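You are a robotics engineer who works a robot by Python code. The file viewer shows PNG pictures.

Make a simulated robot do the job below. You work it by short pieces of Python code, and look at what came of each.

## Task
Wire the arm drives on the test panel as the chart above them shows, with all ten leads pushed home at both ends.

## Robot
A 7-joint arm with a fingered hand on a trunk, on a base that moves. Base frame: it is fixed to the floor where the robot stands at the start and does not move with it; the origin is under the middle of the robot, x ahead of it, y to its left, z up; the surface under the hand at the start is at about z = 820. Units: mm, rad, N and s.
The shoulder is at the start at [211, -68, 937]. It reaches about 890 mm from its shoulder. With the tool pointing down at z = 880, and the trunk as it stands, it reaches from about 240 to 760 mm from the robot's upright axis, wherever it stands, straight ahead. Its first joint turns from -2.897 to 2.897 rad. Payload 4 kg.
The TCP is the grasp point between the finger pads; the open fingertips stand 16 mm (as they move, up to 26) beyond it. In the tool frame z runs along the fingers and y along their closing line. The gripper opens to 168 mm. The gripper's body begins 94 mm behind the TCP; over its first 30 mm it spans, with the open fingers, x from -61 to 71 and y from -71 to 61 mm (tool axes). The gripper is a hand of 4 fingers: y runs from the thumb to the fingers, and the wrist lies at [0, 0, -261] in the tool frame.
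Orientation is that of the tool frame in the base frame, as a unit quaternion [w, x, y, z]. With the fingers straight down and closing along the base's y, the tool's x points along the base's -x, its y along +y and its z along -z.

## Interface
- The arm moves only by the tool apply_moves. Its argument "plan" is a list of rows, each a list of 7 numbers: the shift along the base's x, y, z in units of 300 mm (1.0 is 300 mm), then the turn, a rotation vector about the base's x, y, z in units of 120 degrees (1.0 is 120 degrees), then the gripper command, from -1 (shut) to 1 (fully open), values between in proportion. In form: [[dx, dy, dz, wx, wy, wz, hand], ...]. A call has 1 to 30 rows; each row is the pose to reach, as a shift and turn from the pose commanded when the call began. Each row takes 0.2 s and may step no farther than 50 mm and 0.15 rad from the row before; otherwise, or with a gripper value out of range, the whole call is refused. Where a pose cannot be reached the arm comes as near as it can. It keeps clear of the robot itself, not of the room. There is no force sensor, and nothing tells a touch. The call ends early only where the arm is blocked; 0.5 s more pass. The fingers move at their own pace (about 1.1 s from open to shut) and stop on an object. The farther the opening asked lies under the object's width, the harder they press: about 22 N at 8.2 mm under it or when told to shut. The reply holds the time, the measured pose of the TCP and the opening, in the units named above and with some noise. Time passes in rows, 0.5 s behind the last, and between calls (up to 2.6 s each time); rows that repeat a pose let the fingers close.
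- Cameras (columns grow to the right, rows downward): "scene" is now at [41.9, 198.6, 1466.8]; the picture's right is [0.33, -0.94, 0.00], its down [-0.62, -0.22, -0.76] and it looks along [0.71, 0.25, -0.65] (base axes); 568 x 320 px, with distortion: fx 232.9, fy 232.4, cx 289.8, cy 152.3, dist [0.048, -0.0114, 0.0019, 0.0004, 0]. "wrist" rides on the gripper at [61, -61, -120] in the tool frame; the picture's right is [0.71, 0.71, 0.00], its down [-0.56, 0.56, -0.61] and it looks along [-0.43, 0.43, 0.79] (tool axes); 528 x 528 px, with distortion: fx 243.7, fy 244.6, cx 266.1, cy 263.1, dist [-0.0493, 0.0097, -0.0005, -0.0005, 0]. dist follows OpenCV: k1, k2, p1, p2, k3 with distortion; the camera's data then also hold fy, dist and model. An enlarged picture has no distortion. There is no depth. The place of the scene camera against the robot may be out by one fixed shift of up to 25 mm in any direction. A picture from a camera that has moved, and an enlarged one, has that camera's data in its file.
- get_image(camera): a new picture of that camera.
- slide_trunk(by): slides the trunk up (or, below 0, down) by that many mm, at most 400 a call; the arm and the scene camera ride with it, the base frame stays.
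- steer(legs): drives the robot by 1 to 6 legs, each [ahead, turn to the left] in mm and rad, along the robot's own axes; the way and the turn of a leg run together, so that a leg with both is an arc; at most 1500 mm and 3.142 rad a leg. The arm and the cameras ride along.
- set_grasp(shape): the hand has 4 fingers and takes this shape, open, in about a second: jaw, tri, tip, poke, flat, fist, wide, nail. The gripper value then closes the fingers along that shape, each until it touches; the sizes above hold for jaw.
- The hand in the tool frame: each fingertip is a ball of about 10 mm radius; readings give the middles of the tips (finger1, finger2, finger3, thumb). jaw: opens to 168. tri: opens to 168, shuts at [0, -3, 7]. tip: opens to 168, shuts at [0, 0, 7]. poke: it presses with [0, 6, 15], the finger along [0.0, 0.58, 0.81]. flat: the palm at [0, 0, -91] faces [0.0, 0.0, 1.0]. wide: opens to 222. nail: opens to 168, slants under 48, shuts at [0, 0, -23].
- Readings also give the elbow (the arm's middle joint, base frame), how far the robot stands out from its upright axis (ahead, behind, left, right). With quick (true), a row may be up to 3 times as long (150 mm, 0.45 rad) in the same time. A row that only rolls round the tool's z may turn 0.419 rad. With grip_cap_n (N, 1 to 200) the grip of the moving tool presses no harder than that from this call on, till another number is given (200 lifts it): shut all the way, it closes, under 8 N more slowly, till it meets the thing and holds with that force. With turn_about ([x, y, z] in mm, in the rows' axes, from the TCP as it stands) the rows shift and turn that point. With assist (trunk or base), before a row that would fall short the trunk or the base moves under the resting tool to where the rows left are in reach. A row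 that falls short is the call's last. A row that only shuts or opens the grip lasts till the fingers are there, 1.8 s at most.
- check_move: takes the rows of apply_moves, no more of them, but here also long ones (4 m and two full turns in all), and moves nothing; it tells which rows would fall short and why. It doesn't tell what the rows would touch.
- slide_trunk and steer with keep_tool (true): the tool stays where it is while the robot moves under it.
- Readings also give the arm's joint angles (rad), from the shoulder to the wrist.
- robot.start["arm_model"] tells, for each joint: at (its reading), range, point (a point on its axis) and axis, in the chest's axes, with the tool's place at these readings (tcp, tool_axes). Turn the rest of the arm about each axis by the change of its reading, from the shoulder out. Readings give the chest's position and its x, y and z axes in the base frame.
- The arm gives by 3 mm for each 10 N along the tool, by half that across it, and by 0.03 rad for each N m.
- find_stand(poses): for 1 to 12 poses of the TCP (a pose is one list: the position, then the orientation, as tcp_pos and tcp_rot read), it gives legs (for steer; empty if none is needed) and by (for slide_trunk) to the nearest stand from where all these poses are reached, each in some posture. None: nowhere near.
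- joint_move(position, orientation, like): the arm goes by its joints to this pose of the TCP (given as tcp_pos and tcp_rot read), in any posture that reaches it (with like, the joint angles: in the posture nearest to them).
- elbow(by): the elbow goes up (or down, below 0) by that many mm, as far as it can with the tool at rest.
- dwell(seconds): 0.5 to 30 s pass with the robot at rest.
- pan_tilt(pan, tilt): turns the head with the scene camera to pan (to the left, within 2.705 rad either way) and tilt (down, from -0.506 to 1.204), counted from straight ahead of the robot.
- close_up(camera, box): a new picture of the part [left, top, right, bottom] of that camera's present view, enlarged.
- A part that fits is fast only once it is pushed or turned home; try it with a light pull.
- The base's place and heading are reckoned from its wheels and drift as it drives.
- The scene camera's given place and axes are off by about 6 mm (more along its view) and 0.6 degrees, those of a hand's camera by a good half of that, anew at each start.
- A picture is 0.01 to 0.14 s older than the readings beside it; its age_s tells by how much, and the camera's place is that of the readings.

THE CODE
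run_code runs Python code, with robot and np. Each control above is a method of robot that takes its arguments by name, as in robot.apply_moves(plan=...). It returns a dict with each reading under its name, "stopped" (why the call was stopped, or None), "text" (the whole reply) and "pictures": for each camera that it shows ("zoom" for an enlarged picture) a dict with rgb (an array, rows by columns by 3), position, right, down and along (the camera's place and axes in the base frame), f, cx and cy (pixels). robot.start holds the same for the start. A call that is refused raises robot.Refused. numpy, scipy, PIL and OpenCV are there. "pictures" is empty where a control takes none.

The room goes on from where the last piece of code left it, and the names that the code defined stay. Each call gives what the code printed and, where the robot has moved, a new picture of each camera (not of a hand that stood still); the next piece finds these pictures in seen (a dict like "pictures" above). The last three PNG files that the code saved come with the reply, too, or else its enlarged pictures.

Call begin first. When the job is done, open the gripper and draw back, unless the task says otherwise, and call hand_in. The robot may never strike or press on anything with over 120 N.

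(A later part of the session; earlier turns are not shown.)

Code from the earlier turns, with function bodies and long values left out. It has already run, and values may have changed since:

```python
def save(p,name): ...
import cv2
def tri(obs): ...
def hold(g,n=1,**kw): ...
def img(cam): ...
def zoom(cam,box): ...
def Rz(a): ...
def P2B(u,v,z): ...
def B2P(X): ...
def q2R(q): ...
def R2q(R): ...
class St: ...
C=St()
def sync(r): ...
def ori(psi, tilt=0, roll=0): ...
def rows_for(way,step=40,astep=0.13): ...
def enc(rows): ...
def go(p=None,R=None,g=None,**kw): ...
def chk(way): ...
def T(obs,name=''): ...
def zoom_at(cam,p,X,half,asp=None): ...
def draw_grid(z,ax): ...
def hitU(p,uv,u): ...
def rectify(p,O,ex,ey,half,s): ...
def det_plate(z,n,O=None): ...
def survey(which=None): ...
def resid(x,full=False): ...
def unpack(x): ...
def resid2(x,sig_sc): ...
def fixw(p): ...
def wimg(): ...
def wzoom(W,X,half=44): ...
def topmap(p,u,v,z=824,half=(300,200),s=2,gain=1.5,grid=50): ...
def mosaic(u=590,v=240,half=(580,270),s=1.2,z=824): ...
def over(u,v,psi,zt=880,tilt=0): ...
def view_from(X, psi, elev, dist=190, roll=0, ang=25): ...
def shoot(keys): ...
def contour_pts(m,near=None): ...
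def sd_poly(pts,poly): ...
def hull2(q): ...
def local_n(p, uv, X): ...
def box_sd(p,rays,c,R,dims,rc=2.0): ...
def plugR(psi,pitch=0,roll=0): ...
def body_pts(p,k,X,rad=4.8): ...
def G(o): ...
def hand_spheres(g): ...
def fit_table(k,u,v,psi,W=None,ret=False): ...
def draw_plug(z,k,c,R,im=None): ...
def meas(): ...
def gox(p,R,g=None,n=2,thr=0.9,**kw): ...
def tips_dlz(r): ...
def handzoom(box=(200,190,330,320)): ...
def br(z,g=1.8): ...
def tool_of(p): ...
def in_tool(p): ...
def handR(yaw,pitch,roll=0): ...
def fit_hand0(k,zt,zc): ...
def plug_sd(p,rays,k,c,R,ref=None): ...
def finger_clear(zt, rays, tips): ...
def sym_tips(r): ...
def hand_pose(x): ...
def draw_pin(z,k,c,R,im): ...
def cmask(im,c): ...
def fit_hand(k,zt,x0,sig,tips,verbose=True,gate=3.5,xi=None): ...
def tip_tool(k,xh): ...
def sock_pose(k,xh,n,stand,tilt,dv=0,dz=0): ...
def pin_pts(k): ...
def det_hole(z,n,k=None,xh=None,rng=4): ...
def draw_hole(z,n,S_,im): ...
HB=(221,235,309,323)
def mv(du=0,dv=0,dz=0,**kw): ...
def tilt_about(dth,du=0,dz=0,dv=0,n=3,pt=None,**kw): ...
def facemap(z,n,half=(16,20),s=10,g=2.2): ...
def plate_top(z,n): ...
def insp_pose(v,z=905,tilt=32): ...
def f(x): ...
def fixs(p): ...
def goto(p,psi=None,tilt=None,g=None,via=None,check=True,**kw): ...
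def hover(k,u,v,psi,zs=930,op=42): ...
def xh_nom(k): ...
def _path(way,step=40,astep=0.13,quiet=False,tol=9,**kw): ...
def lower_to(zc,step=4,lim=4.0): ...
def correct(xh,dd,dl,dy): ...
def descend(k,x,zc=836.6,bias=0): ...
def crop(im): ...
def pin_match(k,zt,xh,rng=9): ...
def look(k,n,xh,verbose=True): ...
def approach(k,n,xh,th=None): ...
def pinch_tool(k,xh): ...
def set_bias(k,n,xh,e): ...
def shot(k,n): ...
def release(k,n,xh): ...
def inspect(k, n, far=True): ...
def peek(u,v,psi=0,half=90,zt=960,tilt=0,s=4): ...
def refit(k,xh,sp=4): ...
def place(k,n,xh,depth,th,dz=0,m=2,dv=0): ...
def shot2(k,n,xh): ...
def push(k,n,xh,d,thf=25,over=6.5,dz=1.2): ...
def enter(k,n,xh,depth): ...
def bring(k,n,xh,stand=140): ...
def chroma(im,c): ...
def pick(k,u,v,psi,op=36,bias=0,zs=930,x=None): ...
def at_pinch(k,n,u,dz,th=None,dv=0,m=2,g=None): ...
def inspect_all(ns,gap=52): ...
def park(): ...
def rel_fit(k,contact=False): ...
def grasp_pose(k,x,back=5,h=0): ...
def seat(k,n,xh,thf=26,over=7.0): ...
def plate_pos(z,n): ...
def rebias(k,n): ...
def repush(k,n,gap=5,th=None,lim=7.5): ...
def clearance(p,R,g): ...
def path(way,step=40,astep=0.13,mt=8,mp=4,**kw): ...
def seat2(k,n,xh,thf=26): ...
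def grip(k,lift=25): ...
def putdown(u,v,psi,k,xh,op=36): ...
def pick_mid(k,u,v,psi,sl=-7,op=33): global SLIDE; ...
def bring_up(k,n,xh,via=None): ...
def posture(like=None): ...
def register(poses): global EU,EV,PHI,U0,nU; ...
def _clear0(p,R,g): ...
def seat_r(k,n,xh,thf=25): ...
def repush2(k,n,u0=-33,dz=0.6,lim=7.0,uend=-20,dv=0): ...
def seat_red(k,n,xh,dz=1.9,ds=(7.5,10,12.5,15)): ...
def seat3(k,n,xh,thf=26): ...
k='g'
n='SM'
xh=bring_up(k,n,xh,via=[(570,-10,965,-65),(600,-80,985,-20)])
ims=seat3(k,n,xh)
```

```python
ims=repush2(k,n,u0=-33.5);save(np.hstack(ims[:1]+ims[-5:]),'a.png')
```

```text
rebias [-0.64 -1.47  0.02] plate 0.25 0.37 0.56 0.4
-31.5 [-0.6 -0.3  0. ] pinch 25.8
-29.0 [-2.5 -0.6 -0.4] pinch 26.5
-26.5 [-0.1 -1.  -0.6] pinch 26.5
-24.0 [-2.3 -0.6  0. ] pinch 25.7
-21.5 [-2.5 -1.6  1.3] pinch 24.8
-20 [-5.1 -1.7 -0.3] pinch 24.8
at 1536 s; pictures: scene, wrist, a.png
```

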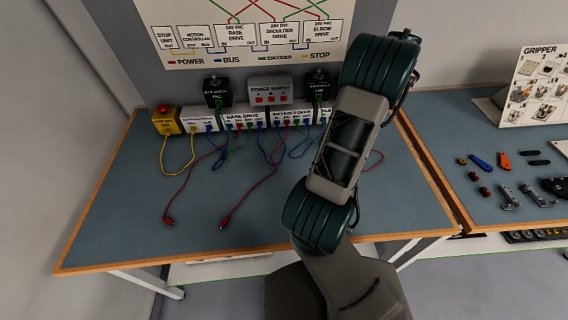

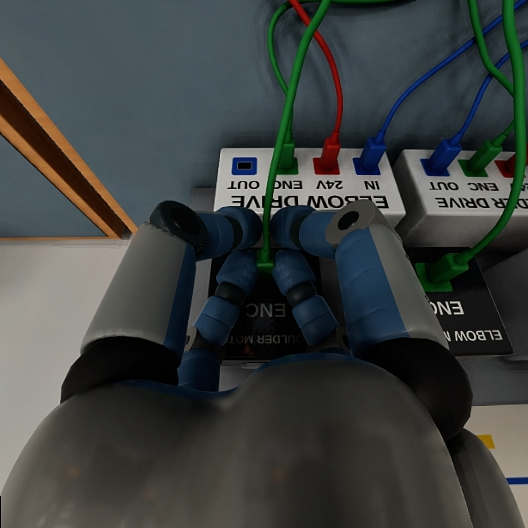

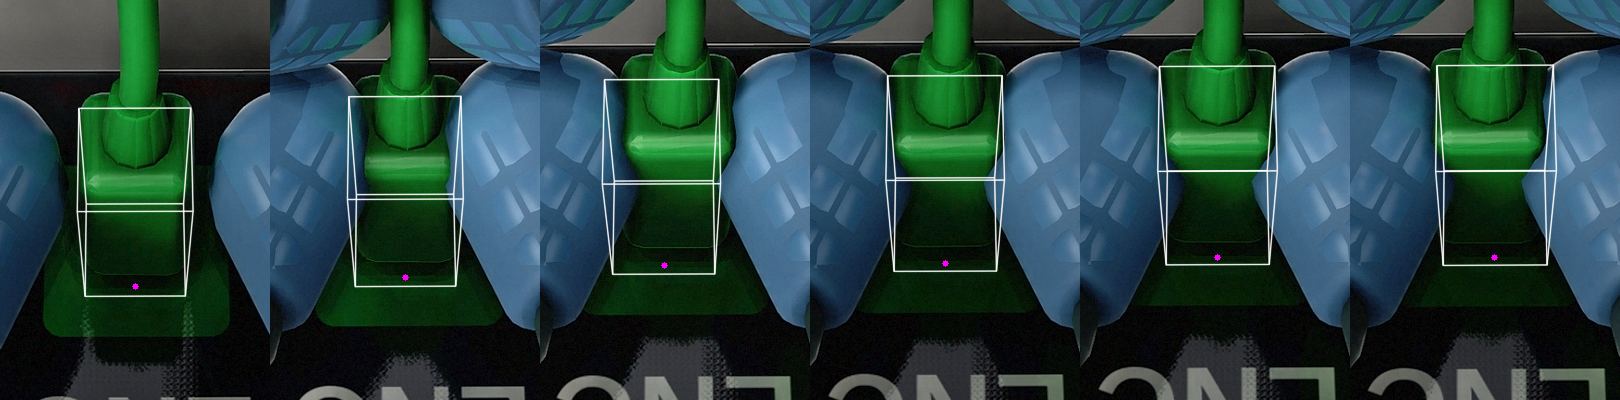

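```python
ims=[]
for u_ in [-18.3,-16.8]:
    e=at_pinch(k,n,u_,0.8);print(u_,e.round(1));ims.append(shot(k,n))
    if e[0]<-7.5: break
print(tips_dlz(C.last).round(1))
save(np.hstack(ims),'a.png')
```

```text
-18.3 [-3.7 -2.2  0.6]
-16.8 [-4.  -1.6  1.1]
[[-11.8  12.5   6.9]
 [ 13.2  12.2   6.7]
 [ 12.3 -12.6   7.1]
 [-11.5 -11.8   6.9]]
at 1539 s; pictures: scene, wrist, a.png
```

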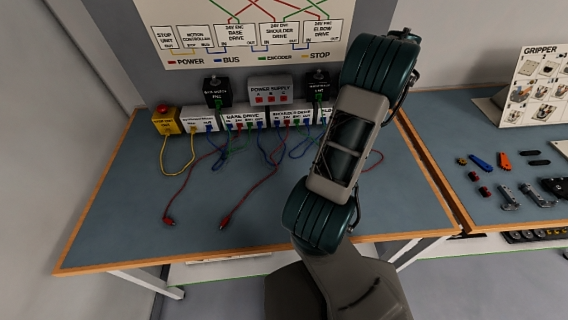

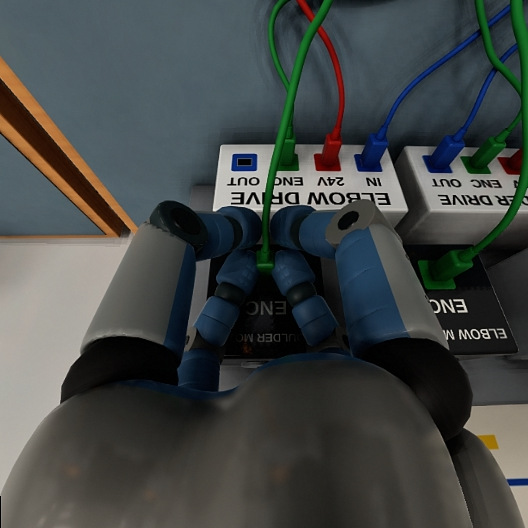

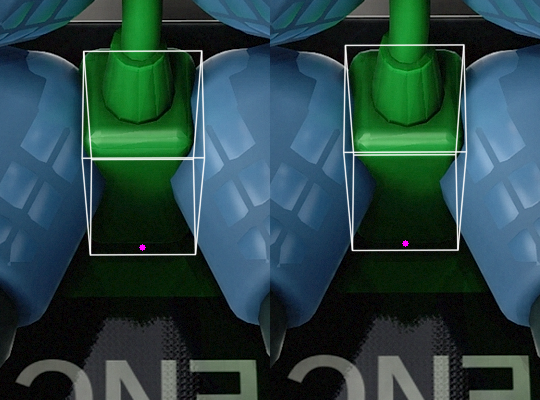

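```python
e=at_pinch(k,n,-15.3,0.8);print(e.round(1));a=shot(k,n)
im=release(k,n,xh);C.cur=None;save(np.hstack([a,im]),'b.png')
goto(P2B(650,-110,1080),0,5,mp=2)
a=peek(610,-100,half=130,s=3,zt=1030);b=peek(590,60,half=130,s=3,zt=1030)
save(np.hstack([b,a]),'a.png')
```

```text
[-3.8 -2.5  0.3]
at 1548 s; pictures: scene, wrist, b.png, a.png
```

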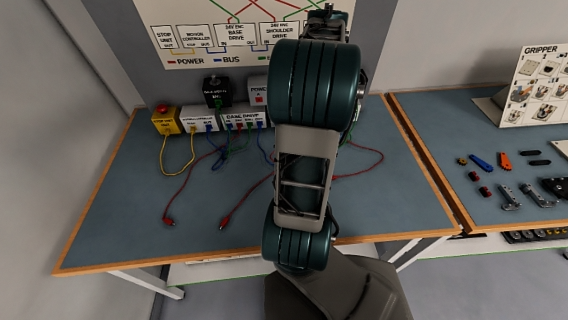

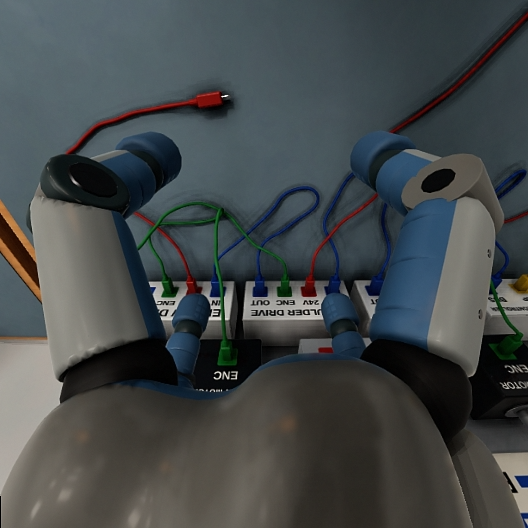

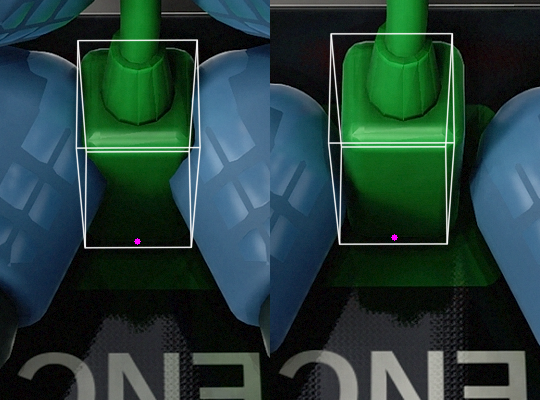

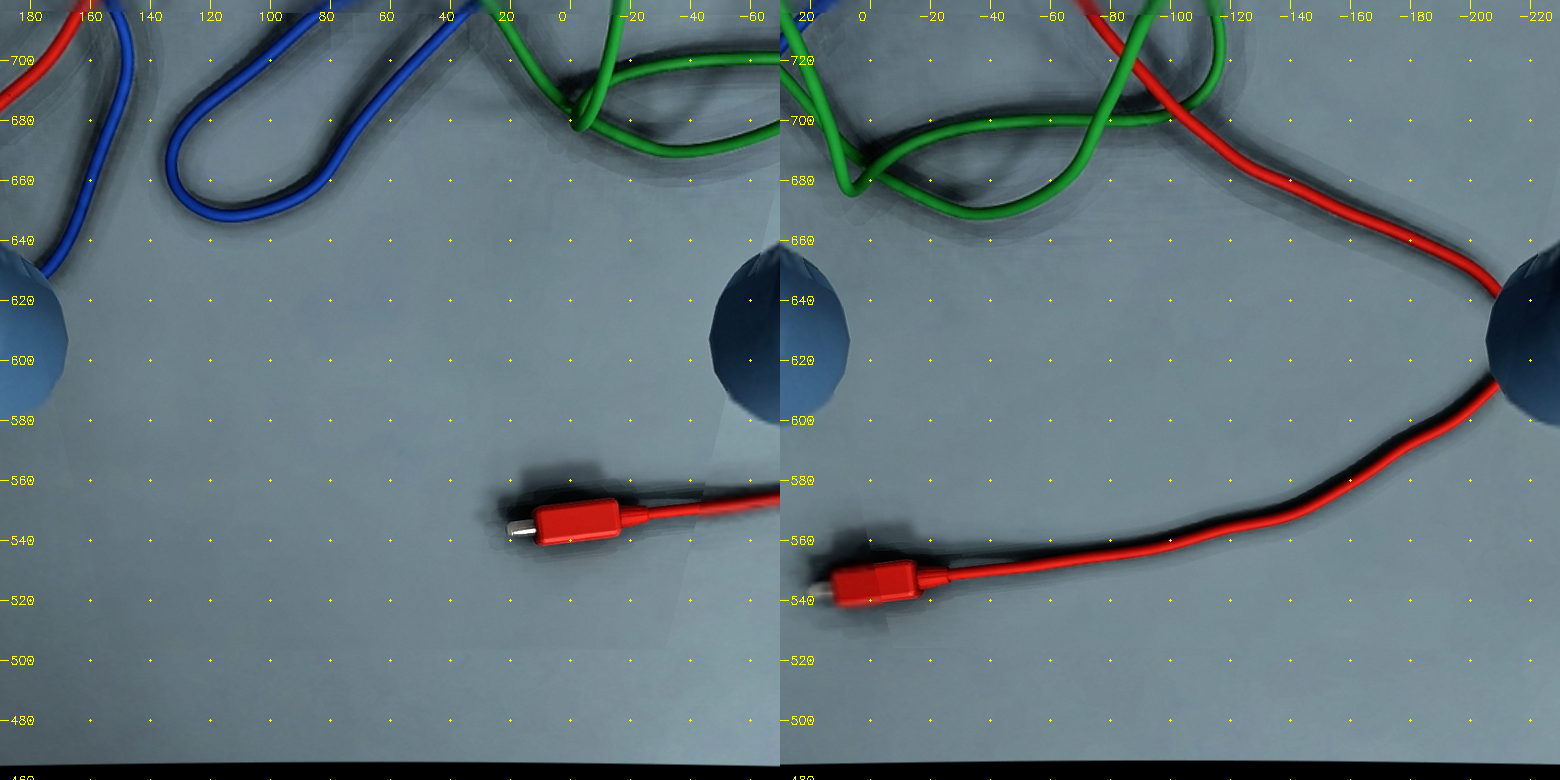

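```python
k='r';xh=pick(k,546,-2,96,op=33,zs=915);print(xh,C.last['joint angles'])
```

```text
plug r [546.56  -2.44 -83.26] inl 0.94
Traceback (most recent call last):
  File "code154", line 1, in <module>
    k='r';xh=pick(k,546,-2,96,op=33,zs=915);print(xh,C.last['joint angles'])
             ~~~~^^^^^^^^^^^^^^^^^^^^^^^^^^
  File "code75", line 5, in pick
    if np.hypot(x[0]-u,x[1]-v)>14 or abs(x[2]-psi)>30: save(C.dbg,'a.png');raise RuntimeError('hover fit off')
                                                                           ^^^^^^^^^^^^^^^^^^^^^^^^^^^^^^^^^^^
RuntimeError: hover fit off
at 1553 s; pictures: scene, wrist, a.png
```

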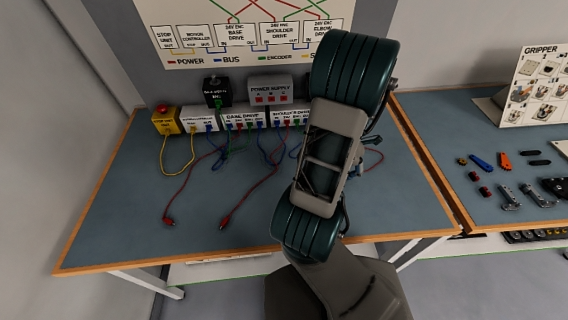

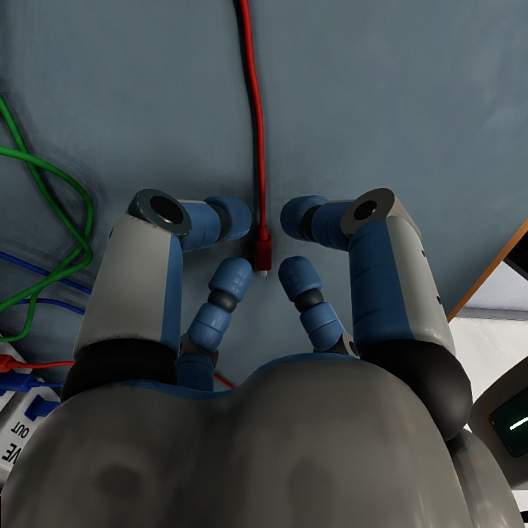

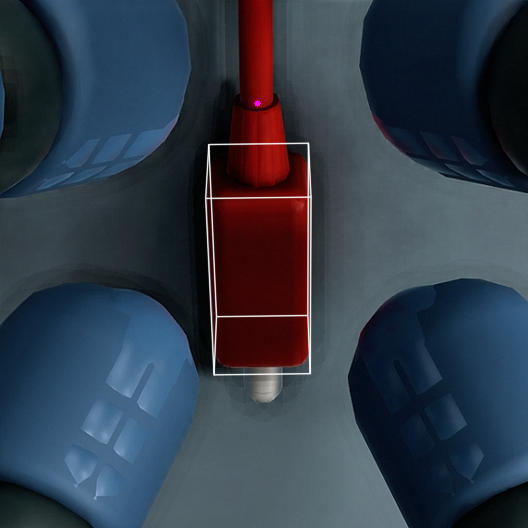

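```python
_fit_table0=fit_table
def fit_table(k,u,v,psi,*a,**kw):
    x=np.array(_fit_table0(k,u,v,psi,*a,**kw),float);x[2]=psi+((x[2]-psi+90)%180-90);return x
xh=pick(k,0,0,0,x=np.array([546.56,-2.44,96.74]));print(xh,C.last['joint angles'])
```

```text
hand [25.1  -0.99 11.45  0.19 -0.   -0.01] n 347 inl 0.82 tip [48.6  -0.91 11.46]
tcp z 839.2 [7.9 7.2 6.5 7.3]
[[-12.0, 12.6, 6.7], [12.9, 13.0, 6.7], [13.4, -14.1, 6.6], [-12.4, -12.4, 5.4]]
hand [23.82 -0.61 11.46 -0.97 -0.07  0.11] n 162 inl 0.70 tip [47.31 -1.01 11.49]
[23.82 -0.61 11.46 -0.97 -0.07  0.11] [-0.545, 1.093, 0.297, 2.264, -0.003, 0.586, -3.014]
at 1561 s; pictures: scene, wrist, b.png
```

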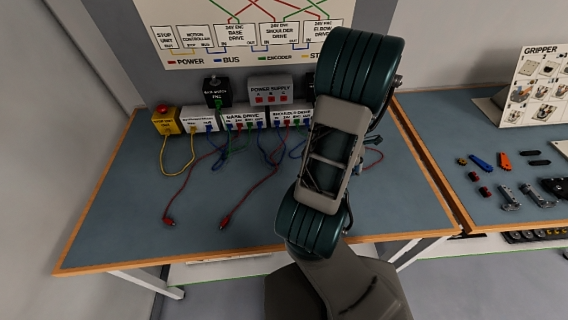

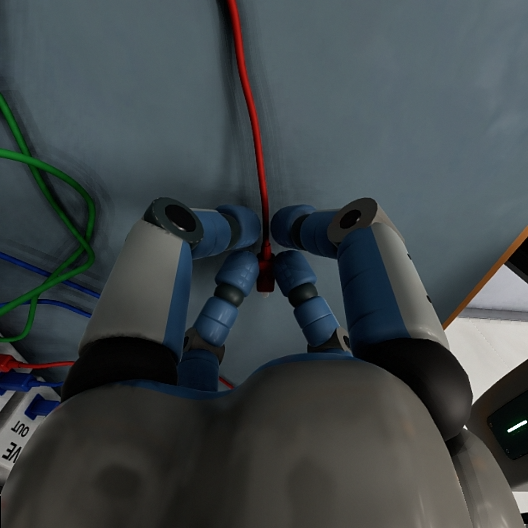

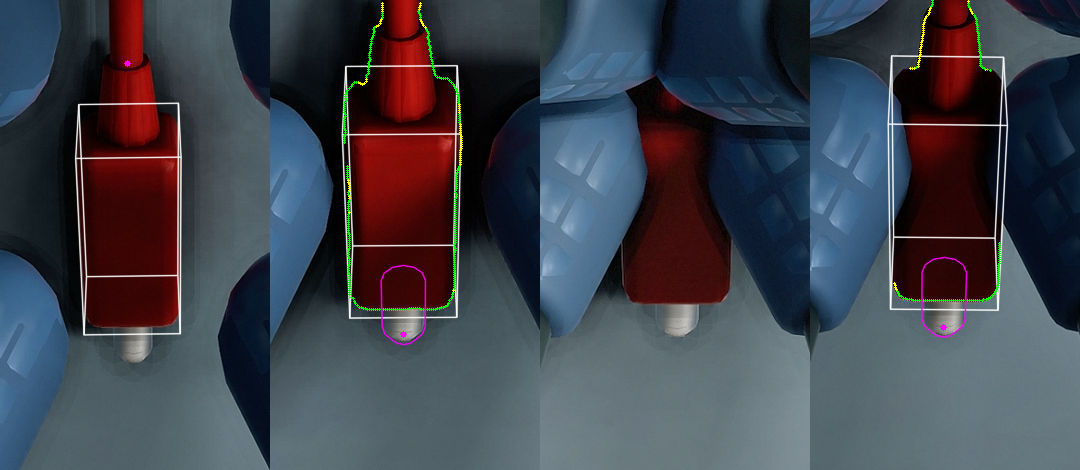

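```python
goto(P2B(570,20,915),80,step=15);goto(P2B(595,85,950),50,step=15);goto(P2B(615,135,980),15,step=15);robot.dwell(seconds=0.5)
save(crop(br(handzoom(HB))),'a.png')
```

```text
at 1567 s; pictures: scene, wrist, a.png
```

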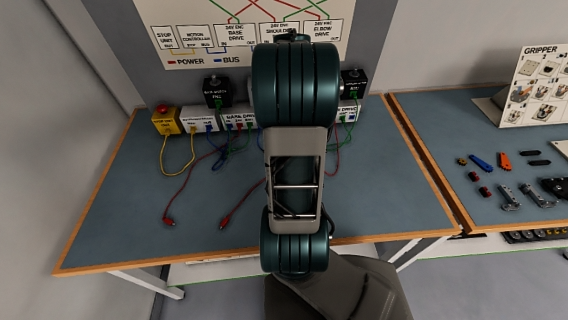

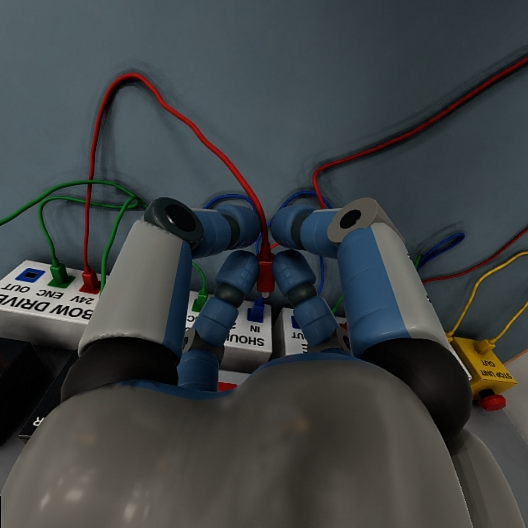

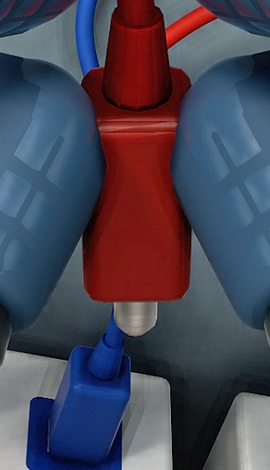

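```python
n='PC';C.cur=n;xh=bring_up(k,n,xh);save(C.bim,'a.png')
```

```text
refit [23.6  -0.58 11.54 -0.11 -0.5   0.15] shift [ 1 -1] 3.11 tip [47.1  -0.62 11.74]
tip-hole [-14.21  -1.85  -0.75] off [ 0.08 -0.25] r-c [-1.32 -1.76 -0.94] sc 44 1.00
tip-hole [-8.64 -0.64  0.5 ] off [0.   0.08] r-c [-0.76 -2.49 -0.21] sc 39 0.81
tip-hole [-6.11  0.36  0.13] off [0.5  1.17] r-c [-0.74 -1.63  0.93] sc 38 0.74
tip-hole [-4.04  0.29 -0.1 ] off [-0.42 -0.42] r-c [-1.17 -2.25 -0.53] sc 42 0.68
tip-hole [-2.42  0.19 -0.01] off [-0.67 -1.25] r-c [-1.22 -2.31 -1.3 ] sc 36 0.64
bias [-0.93 -1.65 -0.22]
tip-hole [1.07 0.26 1.05] off [-0.5   0.58] r-c [ 0.11 -1.96  0.94] sc 28 0.26
tip-hole [ 2.96 -0.05  0.71] off [-0.33 -0.67] r-c [-1.52 -1.95  0.51] sc 19 0.07
bias [-0.76 -1.63  0.2 ]
at 1580 s; pictures: scene, wrist, a.png
```

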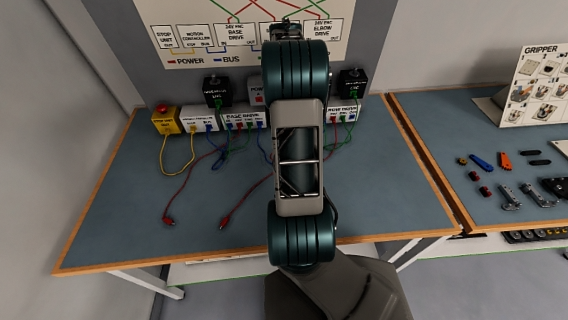

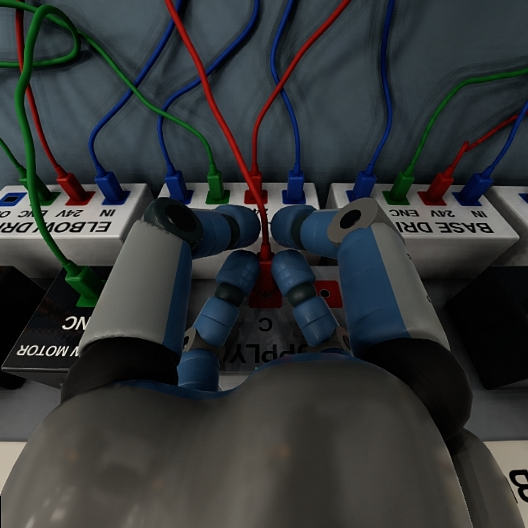

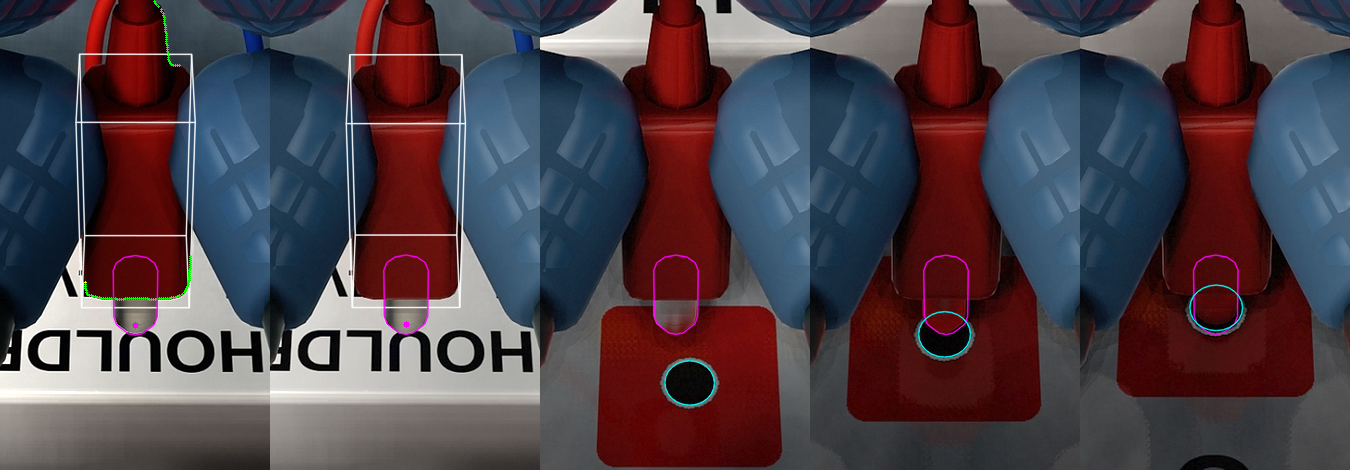

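```python
ims=seat_red(k,n,xh,dz=2.0,ds=(7.5,10,12.5,14.5));save(np.hstack(ims),'a.png')
```

```text
neutral [-1.  -2.2 -0.3] pivot [-0.1 -1.2 -2.2]
7.5 [-2.4 -0.5 -1.6]
10 [-4.4 -0.2 -0.6]
12.5 [-3.7 -0.3 -0.6]
14.5 [-2.8 -0.6 -1.7]
at 1588 s; pictures: scene, wrist, a.png
```

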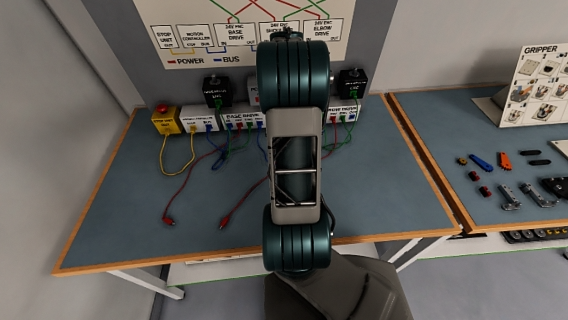

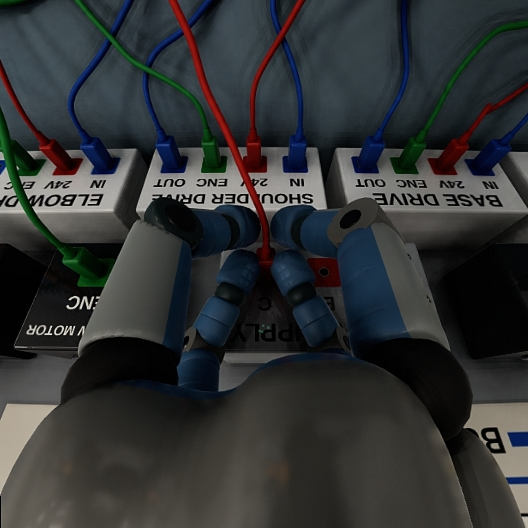

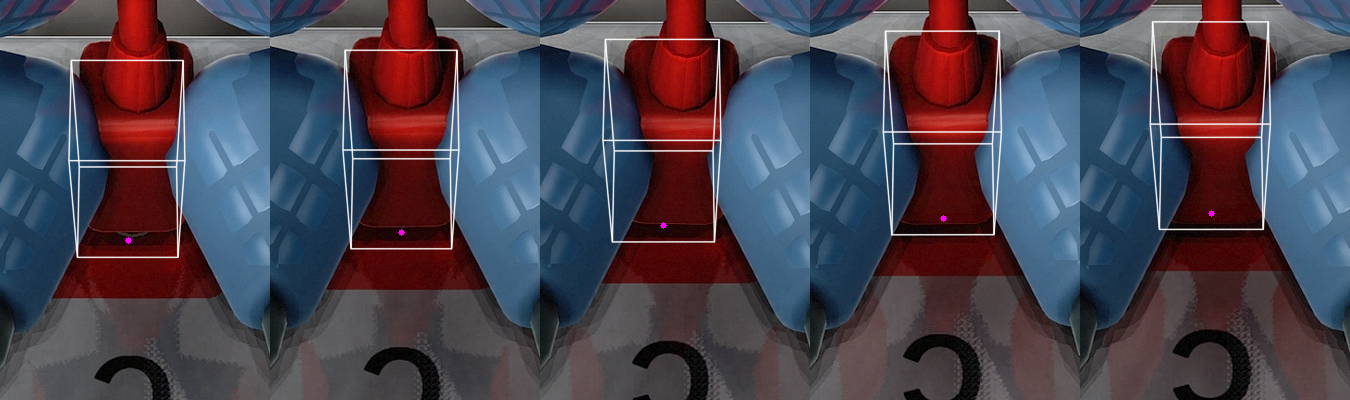

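```python
ims=[]
for d in (16.5,18):
    e=place(k,n,xh,d,25,2.2);print(d,e.round(1));ims.append(shot(k,n))
    if e[0]<C.neutral[0]-5.5: break
save(np.hstack(ims),'a.png')
```

```text
16.5 [-5.6 -0.8 -2. ]
18 [-6.6 -1.  -2.1]
at 1590 s; pictures: scene, wrist, a.png
```

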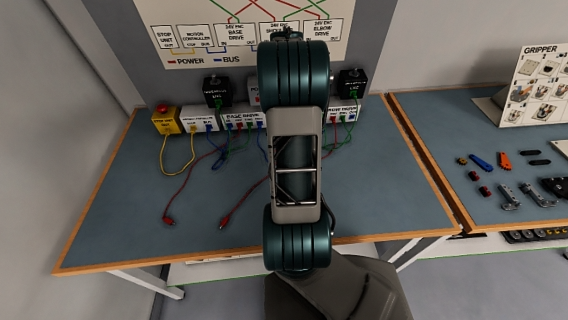

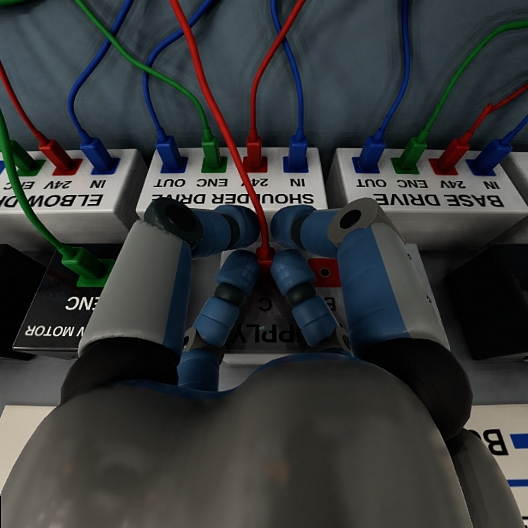

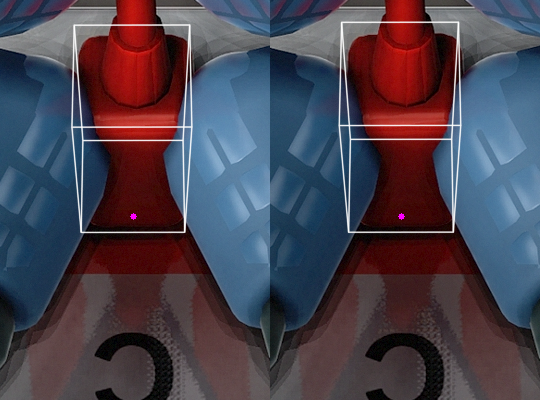

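```python
im=release(k,n,xh);C.cur=None
goto(P2B(650,140,1080),0,5,mp=2);goto(P2B(580,-60,1060),0,0)
print(C.last['joint angles'])
r=robot.get_image(camera='scene');print(r['pictures']['scene']['position'],r['pictures']['scene']['along'])
```

```text
[-0.517, 1.1, 0.044, 1.787, -0.009, 1.307, -1.36]
[  54.2  224.4 1529.9] [ 0.6   0.15 -0.78]
at 1596 s; pictures: scene, wrist, 3120_zoom.png
```

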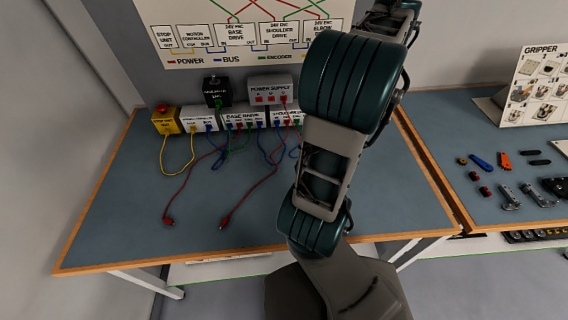

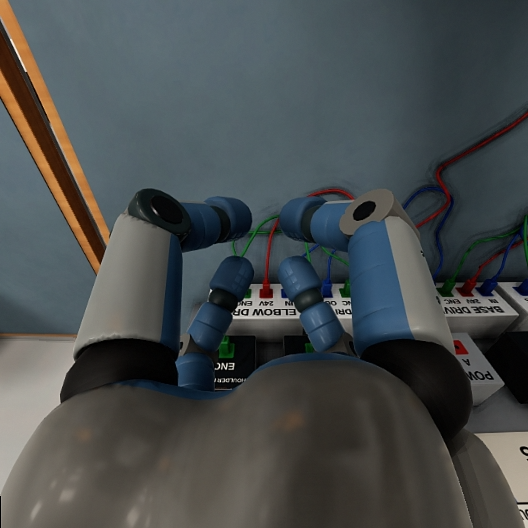

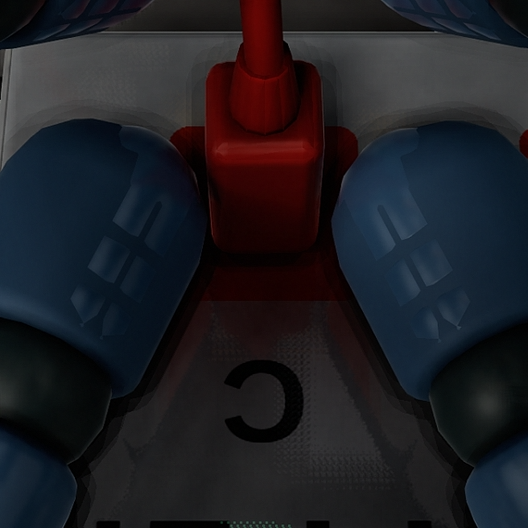

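```python
goto(P2B(560,-260,1060),-30,0)
r=robot.pan_tilt(pan=0.1,tilt=0.45);print(r['pictures'].keys())
z=zoom('scene',(170,40,410,175));save(z['rgb'],'a.png')
```

```text
dict_keys([])
at 1599 s; pictures: scene, wrist, a.png
```

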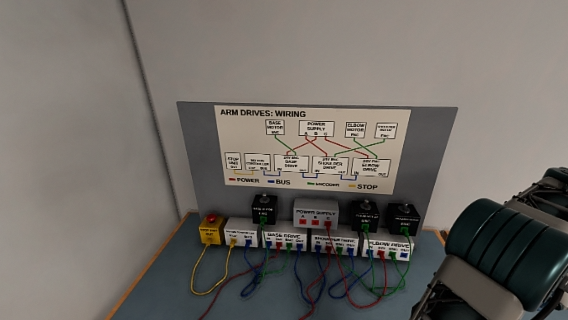

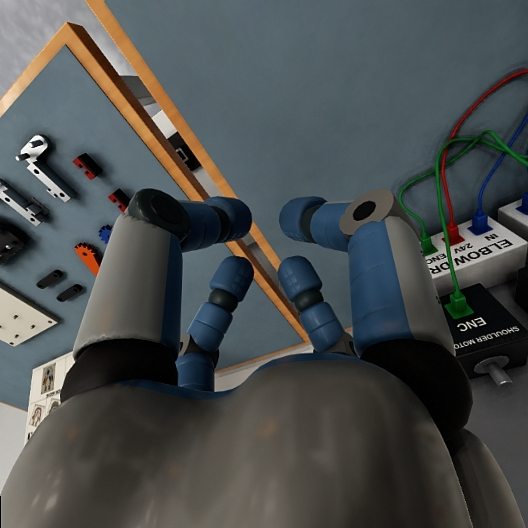

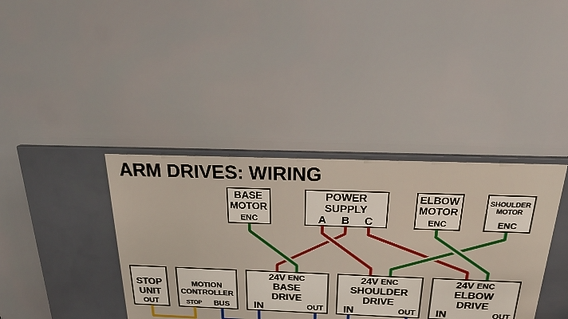

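```python
z=zoom('scene',(215,100,405,207));save(cv2.resize(z['rgb'],None,fx=2,fy=2,interpolation=cv2.INTER_CUBIC),'b.png')
robot.pan_tilt(pan=0.1,tilt=0.9)
goto(P2B(560,100,1060),0,0)
a=peek(450,330,half=130,s=3,zt=1000);b=peek(480,500,half=130,s=3,zt=1000)
save(np.hstack([b,a]),'a.png');print(C.last['joint angles'])
```

```text
[-1.316, 0.55, 0.457, 1.436, 0.0, 1.25, -0.016]
at 1607 s; pictures: scene, wrist, b.png, a.png
```

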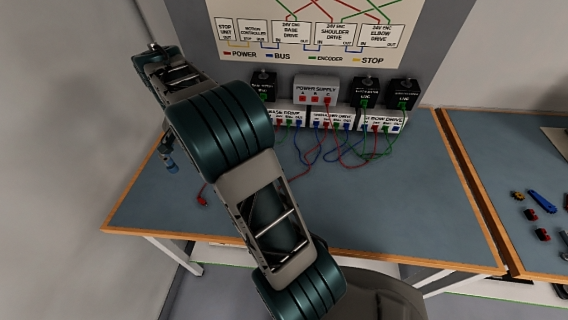

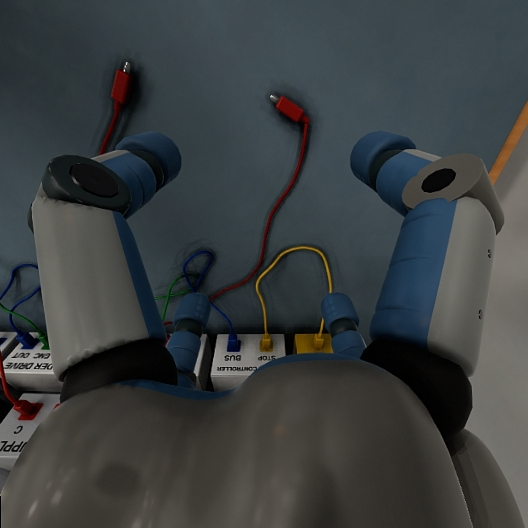

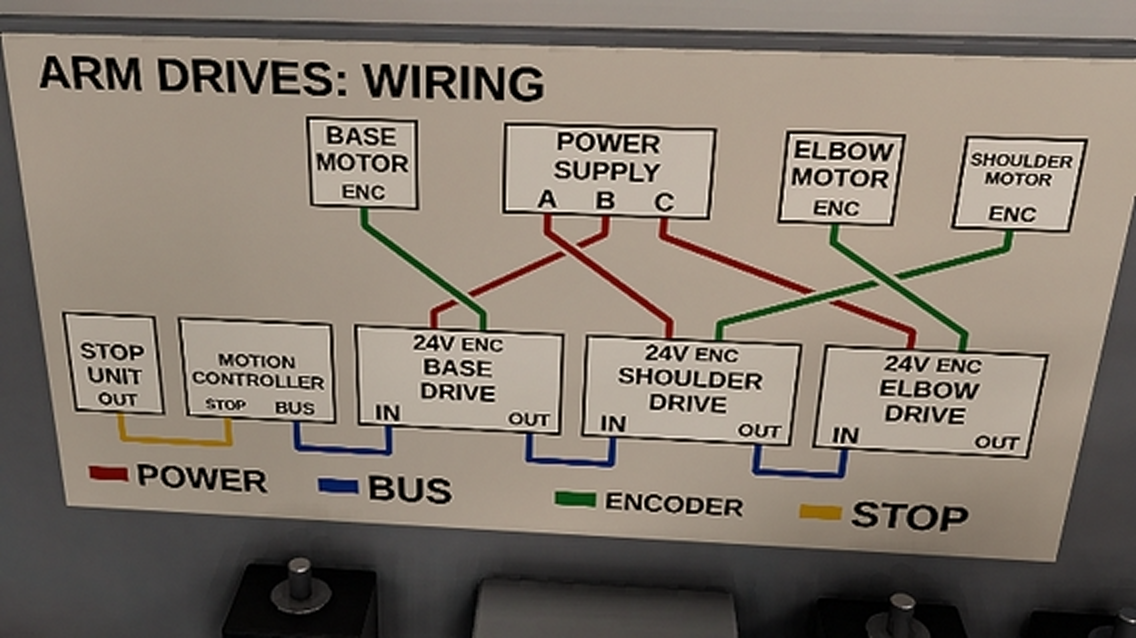

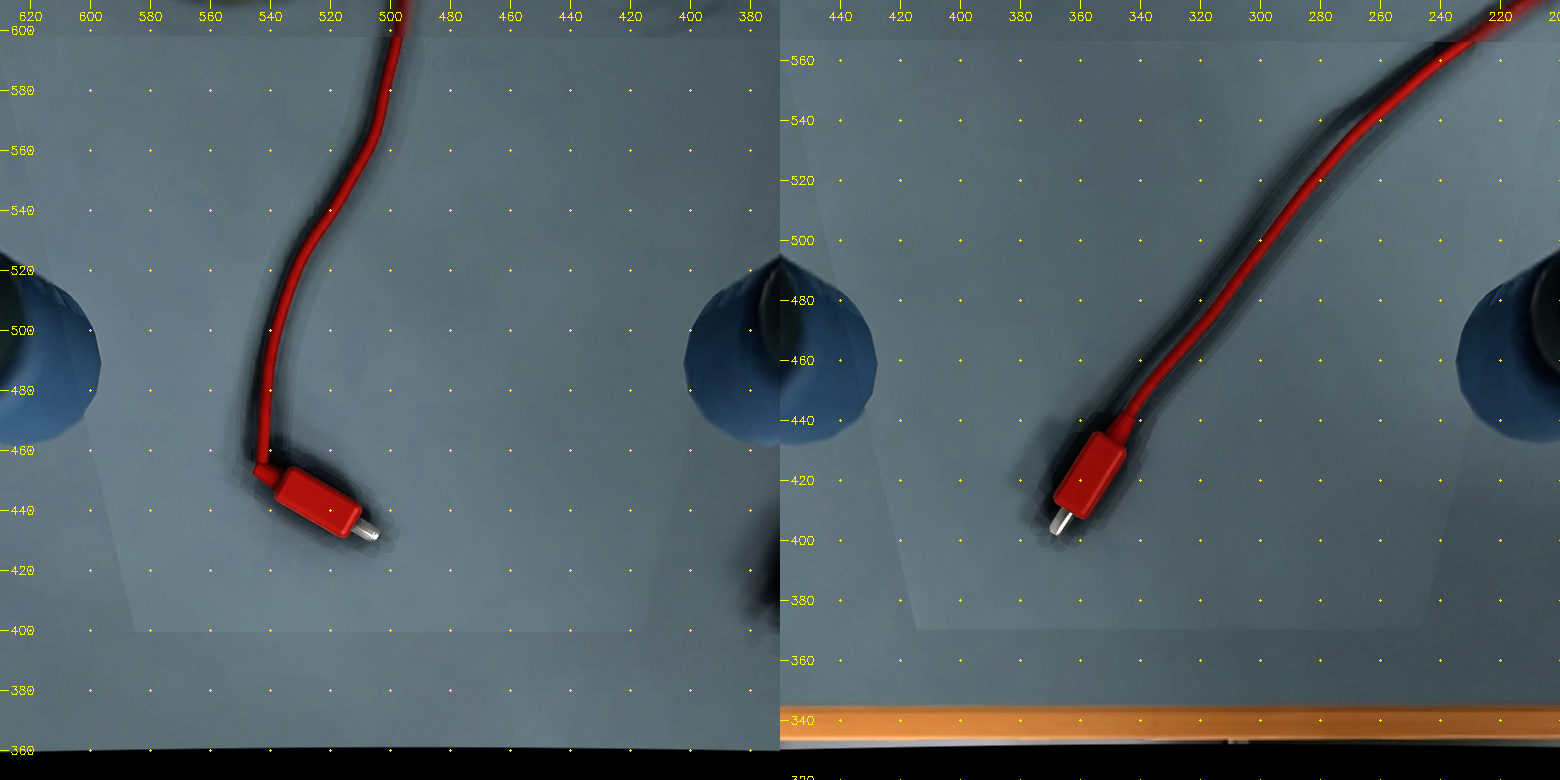

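```python
k='r';goto(P2B(445,345,950),60,0,G(33));print(C.last['joint angles'])
print(chk([(C.p,ori(105,0),None),(C.p,ori(150,0),None),(P2B(443,345,837),ori(150,0),None)]))
```

```text
[-1.253, 0.716, -0.003, 2.257, -0.009, 0.885, -1.288]
every row is in reach
fingertips at the last pose, as now bent (base frame): [[315.0, 453.0, 830.0], [279.0, 459.0, 830.0], [286.0, 495.0, 830.0], [322.0, 489.0, 830.0]]
at 1610 s; pictures: scene, wrist
```

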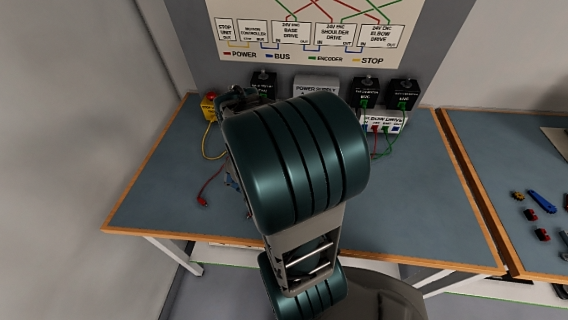

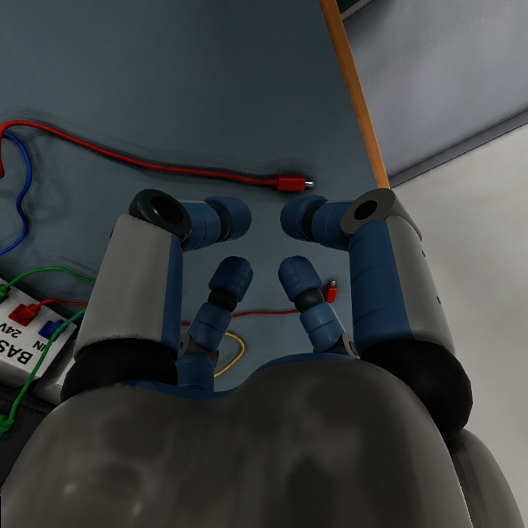

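```python
xh=pick(k,422,357,150,op=33,zs=915);print(xh,C.last['joint angles'])
```

```text
plug r [422.25 355.87 147.12] inl 0.94
hand [23.98 -0.88 11.45  0.19 -0.    0.01] n 347 inl 0.89 tip [47.48 -0.8  11.45]
tcp z 838.0 [6.8 7.7 6.9 7.1]
[[-14.4, 13.3, 7.4], [13.1, 13.6, 6.6], [13.6, -14.1, 7.6], [-13.6, -12.7, 6.3]]
hand [20.49 -0.27 11.47 -0.5  -0.1   0.22] n 164 inl 0.77 tip [43.99 -0.47 11.51]
[20.49 -0.27 11.47 -0.5  -0.1   0.22] [-1.042, 0.387, 0.194, 2.416, 0.0, 0.536, -2.702]
at 1624 s; pictures: scene, wrist, b.png
```

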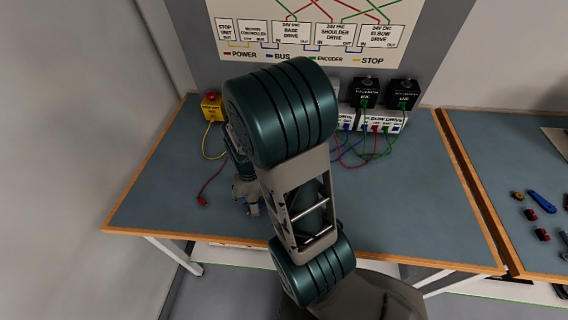

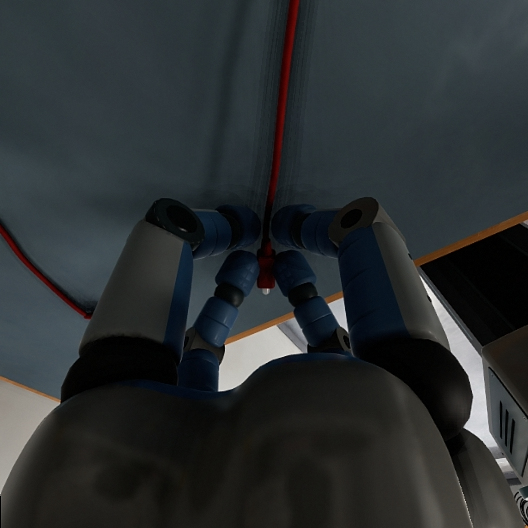

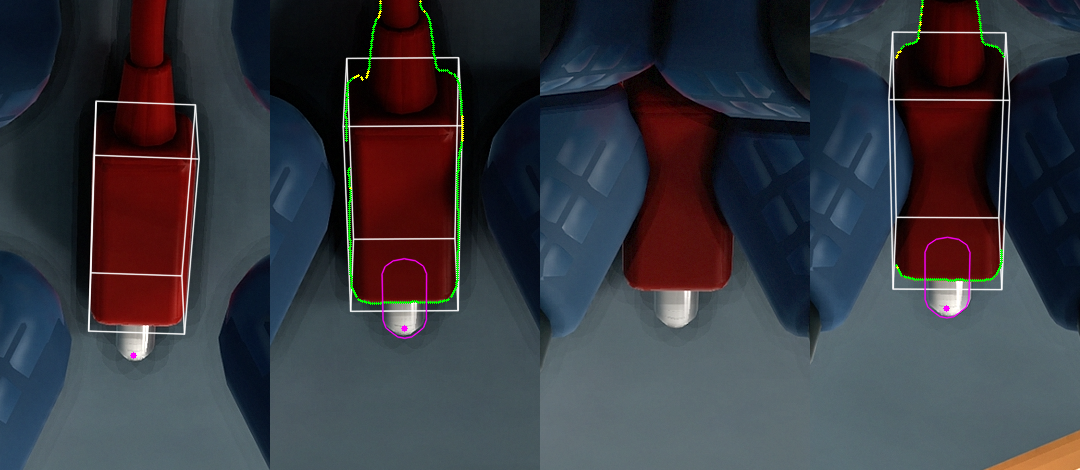

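```python
goto(P2B(490,332,900),138,step=15);goto(P2B(550,310,950),90,step=15);goto(P2B(600,265,980),35,step=15);goto(P2B(620,235,985),5,step=15);robot.dwell(seconds=0.5)
save(crop(br(handzoom(HB))),'a.png')
```

```text
at 1632 s; pictures: scene, wrist, a.png
```

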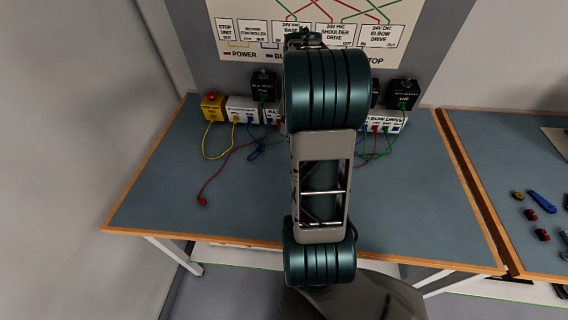

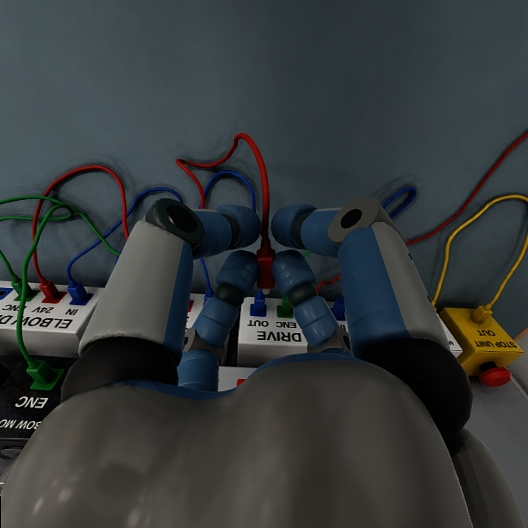

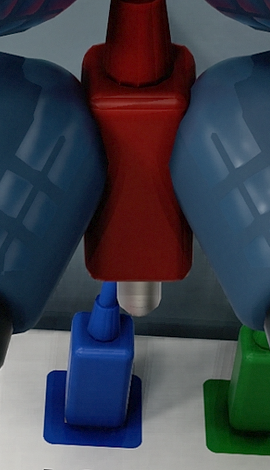

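```python
n='PA';C.cur=n;xh=bring_up(k,n,xh);save(C.bim,'a.png')
```

```text
refit [20.46 -0.25 11.65 -0.18 -1.6   0.14] shift [-2 -3] 3.12 tip [43.95 -0.32 12.3 ]
tip-hole [-13.62  -0.68  -0.19] off [ 1.   -0.08] r-c [-0.67  0.32 -0.25] sc 37 1.00
tip-hole [-9.09 -0.32  0.28] off [ 0.33 -0.33] r-c [-1.04 -0.67 -0.06] sc 32 0.86
tip-hole [-6.05 -0.74 -0.07] off [0.17 0.67] r-c [-0.51 -1.57  0.54] sc 28 0.75
tip-hole [-4.1   0.61 -0.23] off [-0.5   0.58] r-c [-0.51 -1.63  0.17] sc 26 0.70
tip-hole [-2.87 -0.36 -0.16] off [0.5  0.42] r-c [-1.88 -0.99  0.42] sc 28 0.66
bias [-1.23 -1.48 -0.38]
tip-hole [0.46 0.29 0.39] off [ 0.08 -1.83] r-c [-2.24 -0.97 -1.38] sc 21 0.54
tip-hole [2.71 0.29 0.11] off [ 0.33 -0.92] r-c [-2.84 -0.55 -0.73] sc 20 0.21
bias [-1.5  -1.18 -0.42]
at 1644 s; pictures: scene, wrist, a.png
```

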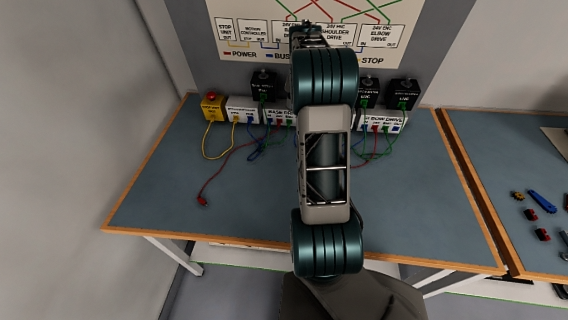

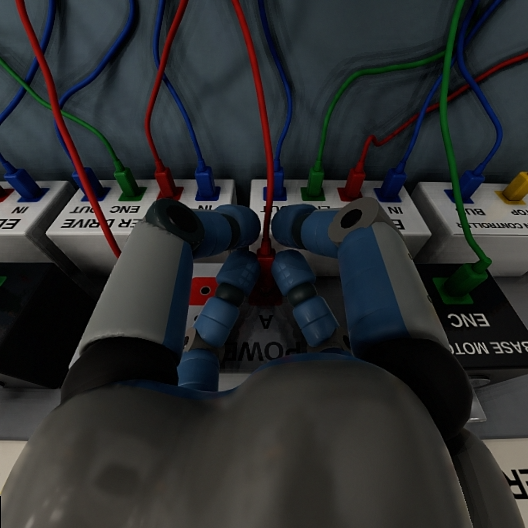

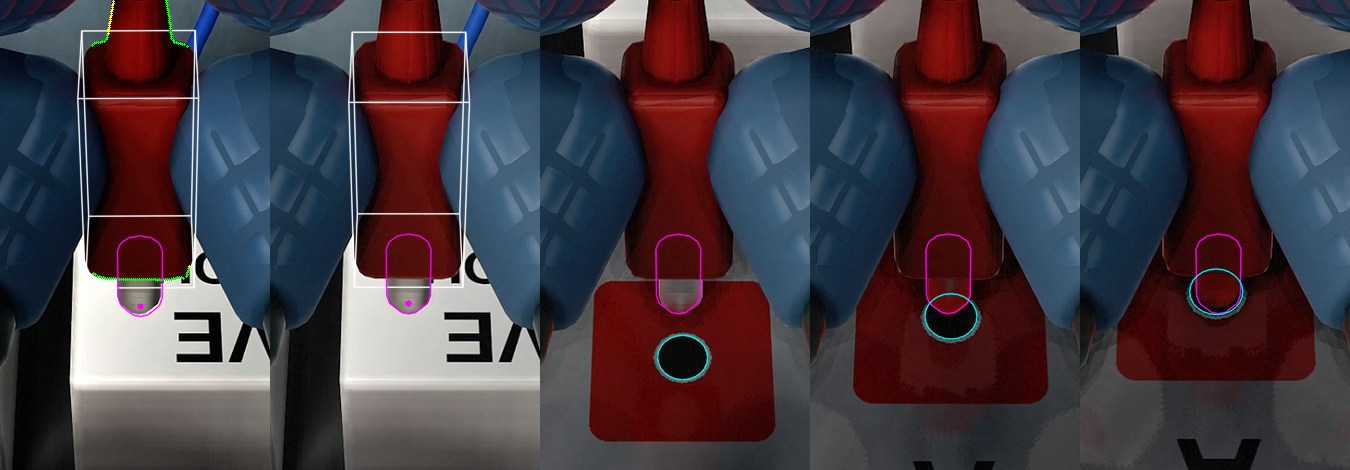

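```python
ims=seat_red(k,n,xh,dz=2.1,ds=(7.5,10,12.5,14.5));save(np.hstack(ims),'a.png')
```

```text
neutral [-1.  -1.2  0.3] pivot [-1.4  0.3 -1.8]
7.5 [-3.  -0.3 -2.6]
10 [-3.8 -0.9 -1. ]
12.5 [-2.5 -0.9 -1.4]
14.5 [-4.2 -1.6 -1.4]
at 1652 s; pictures: scene, wrist, a.png
```

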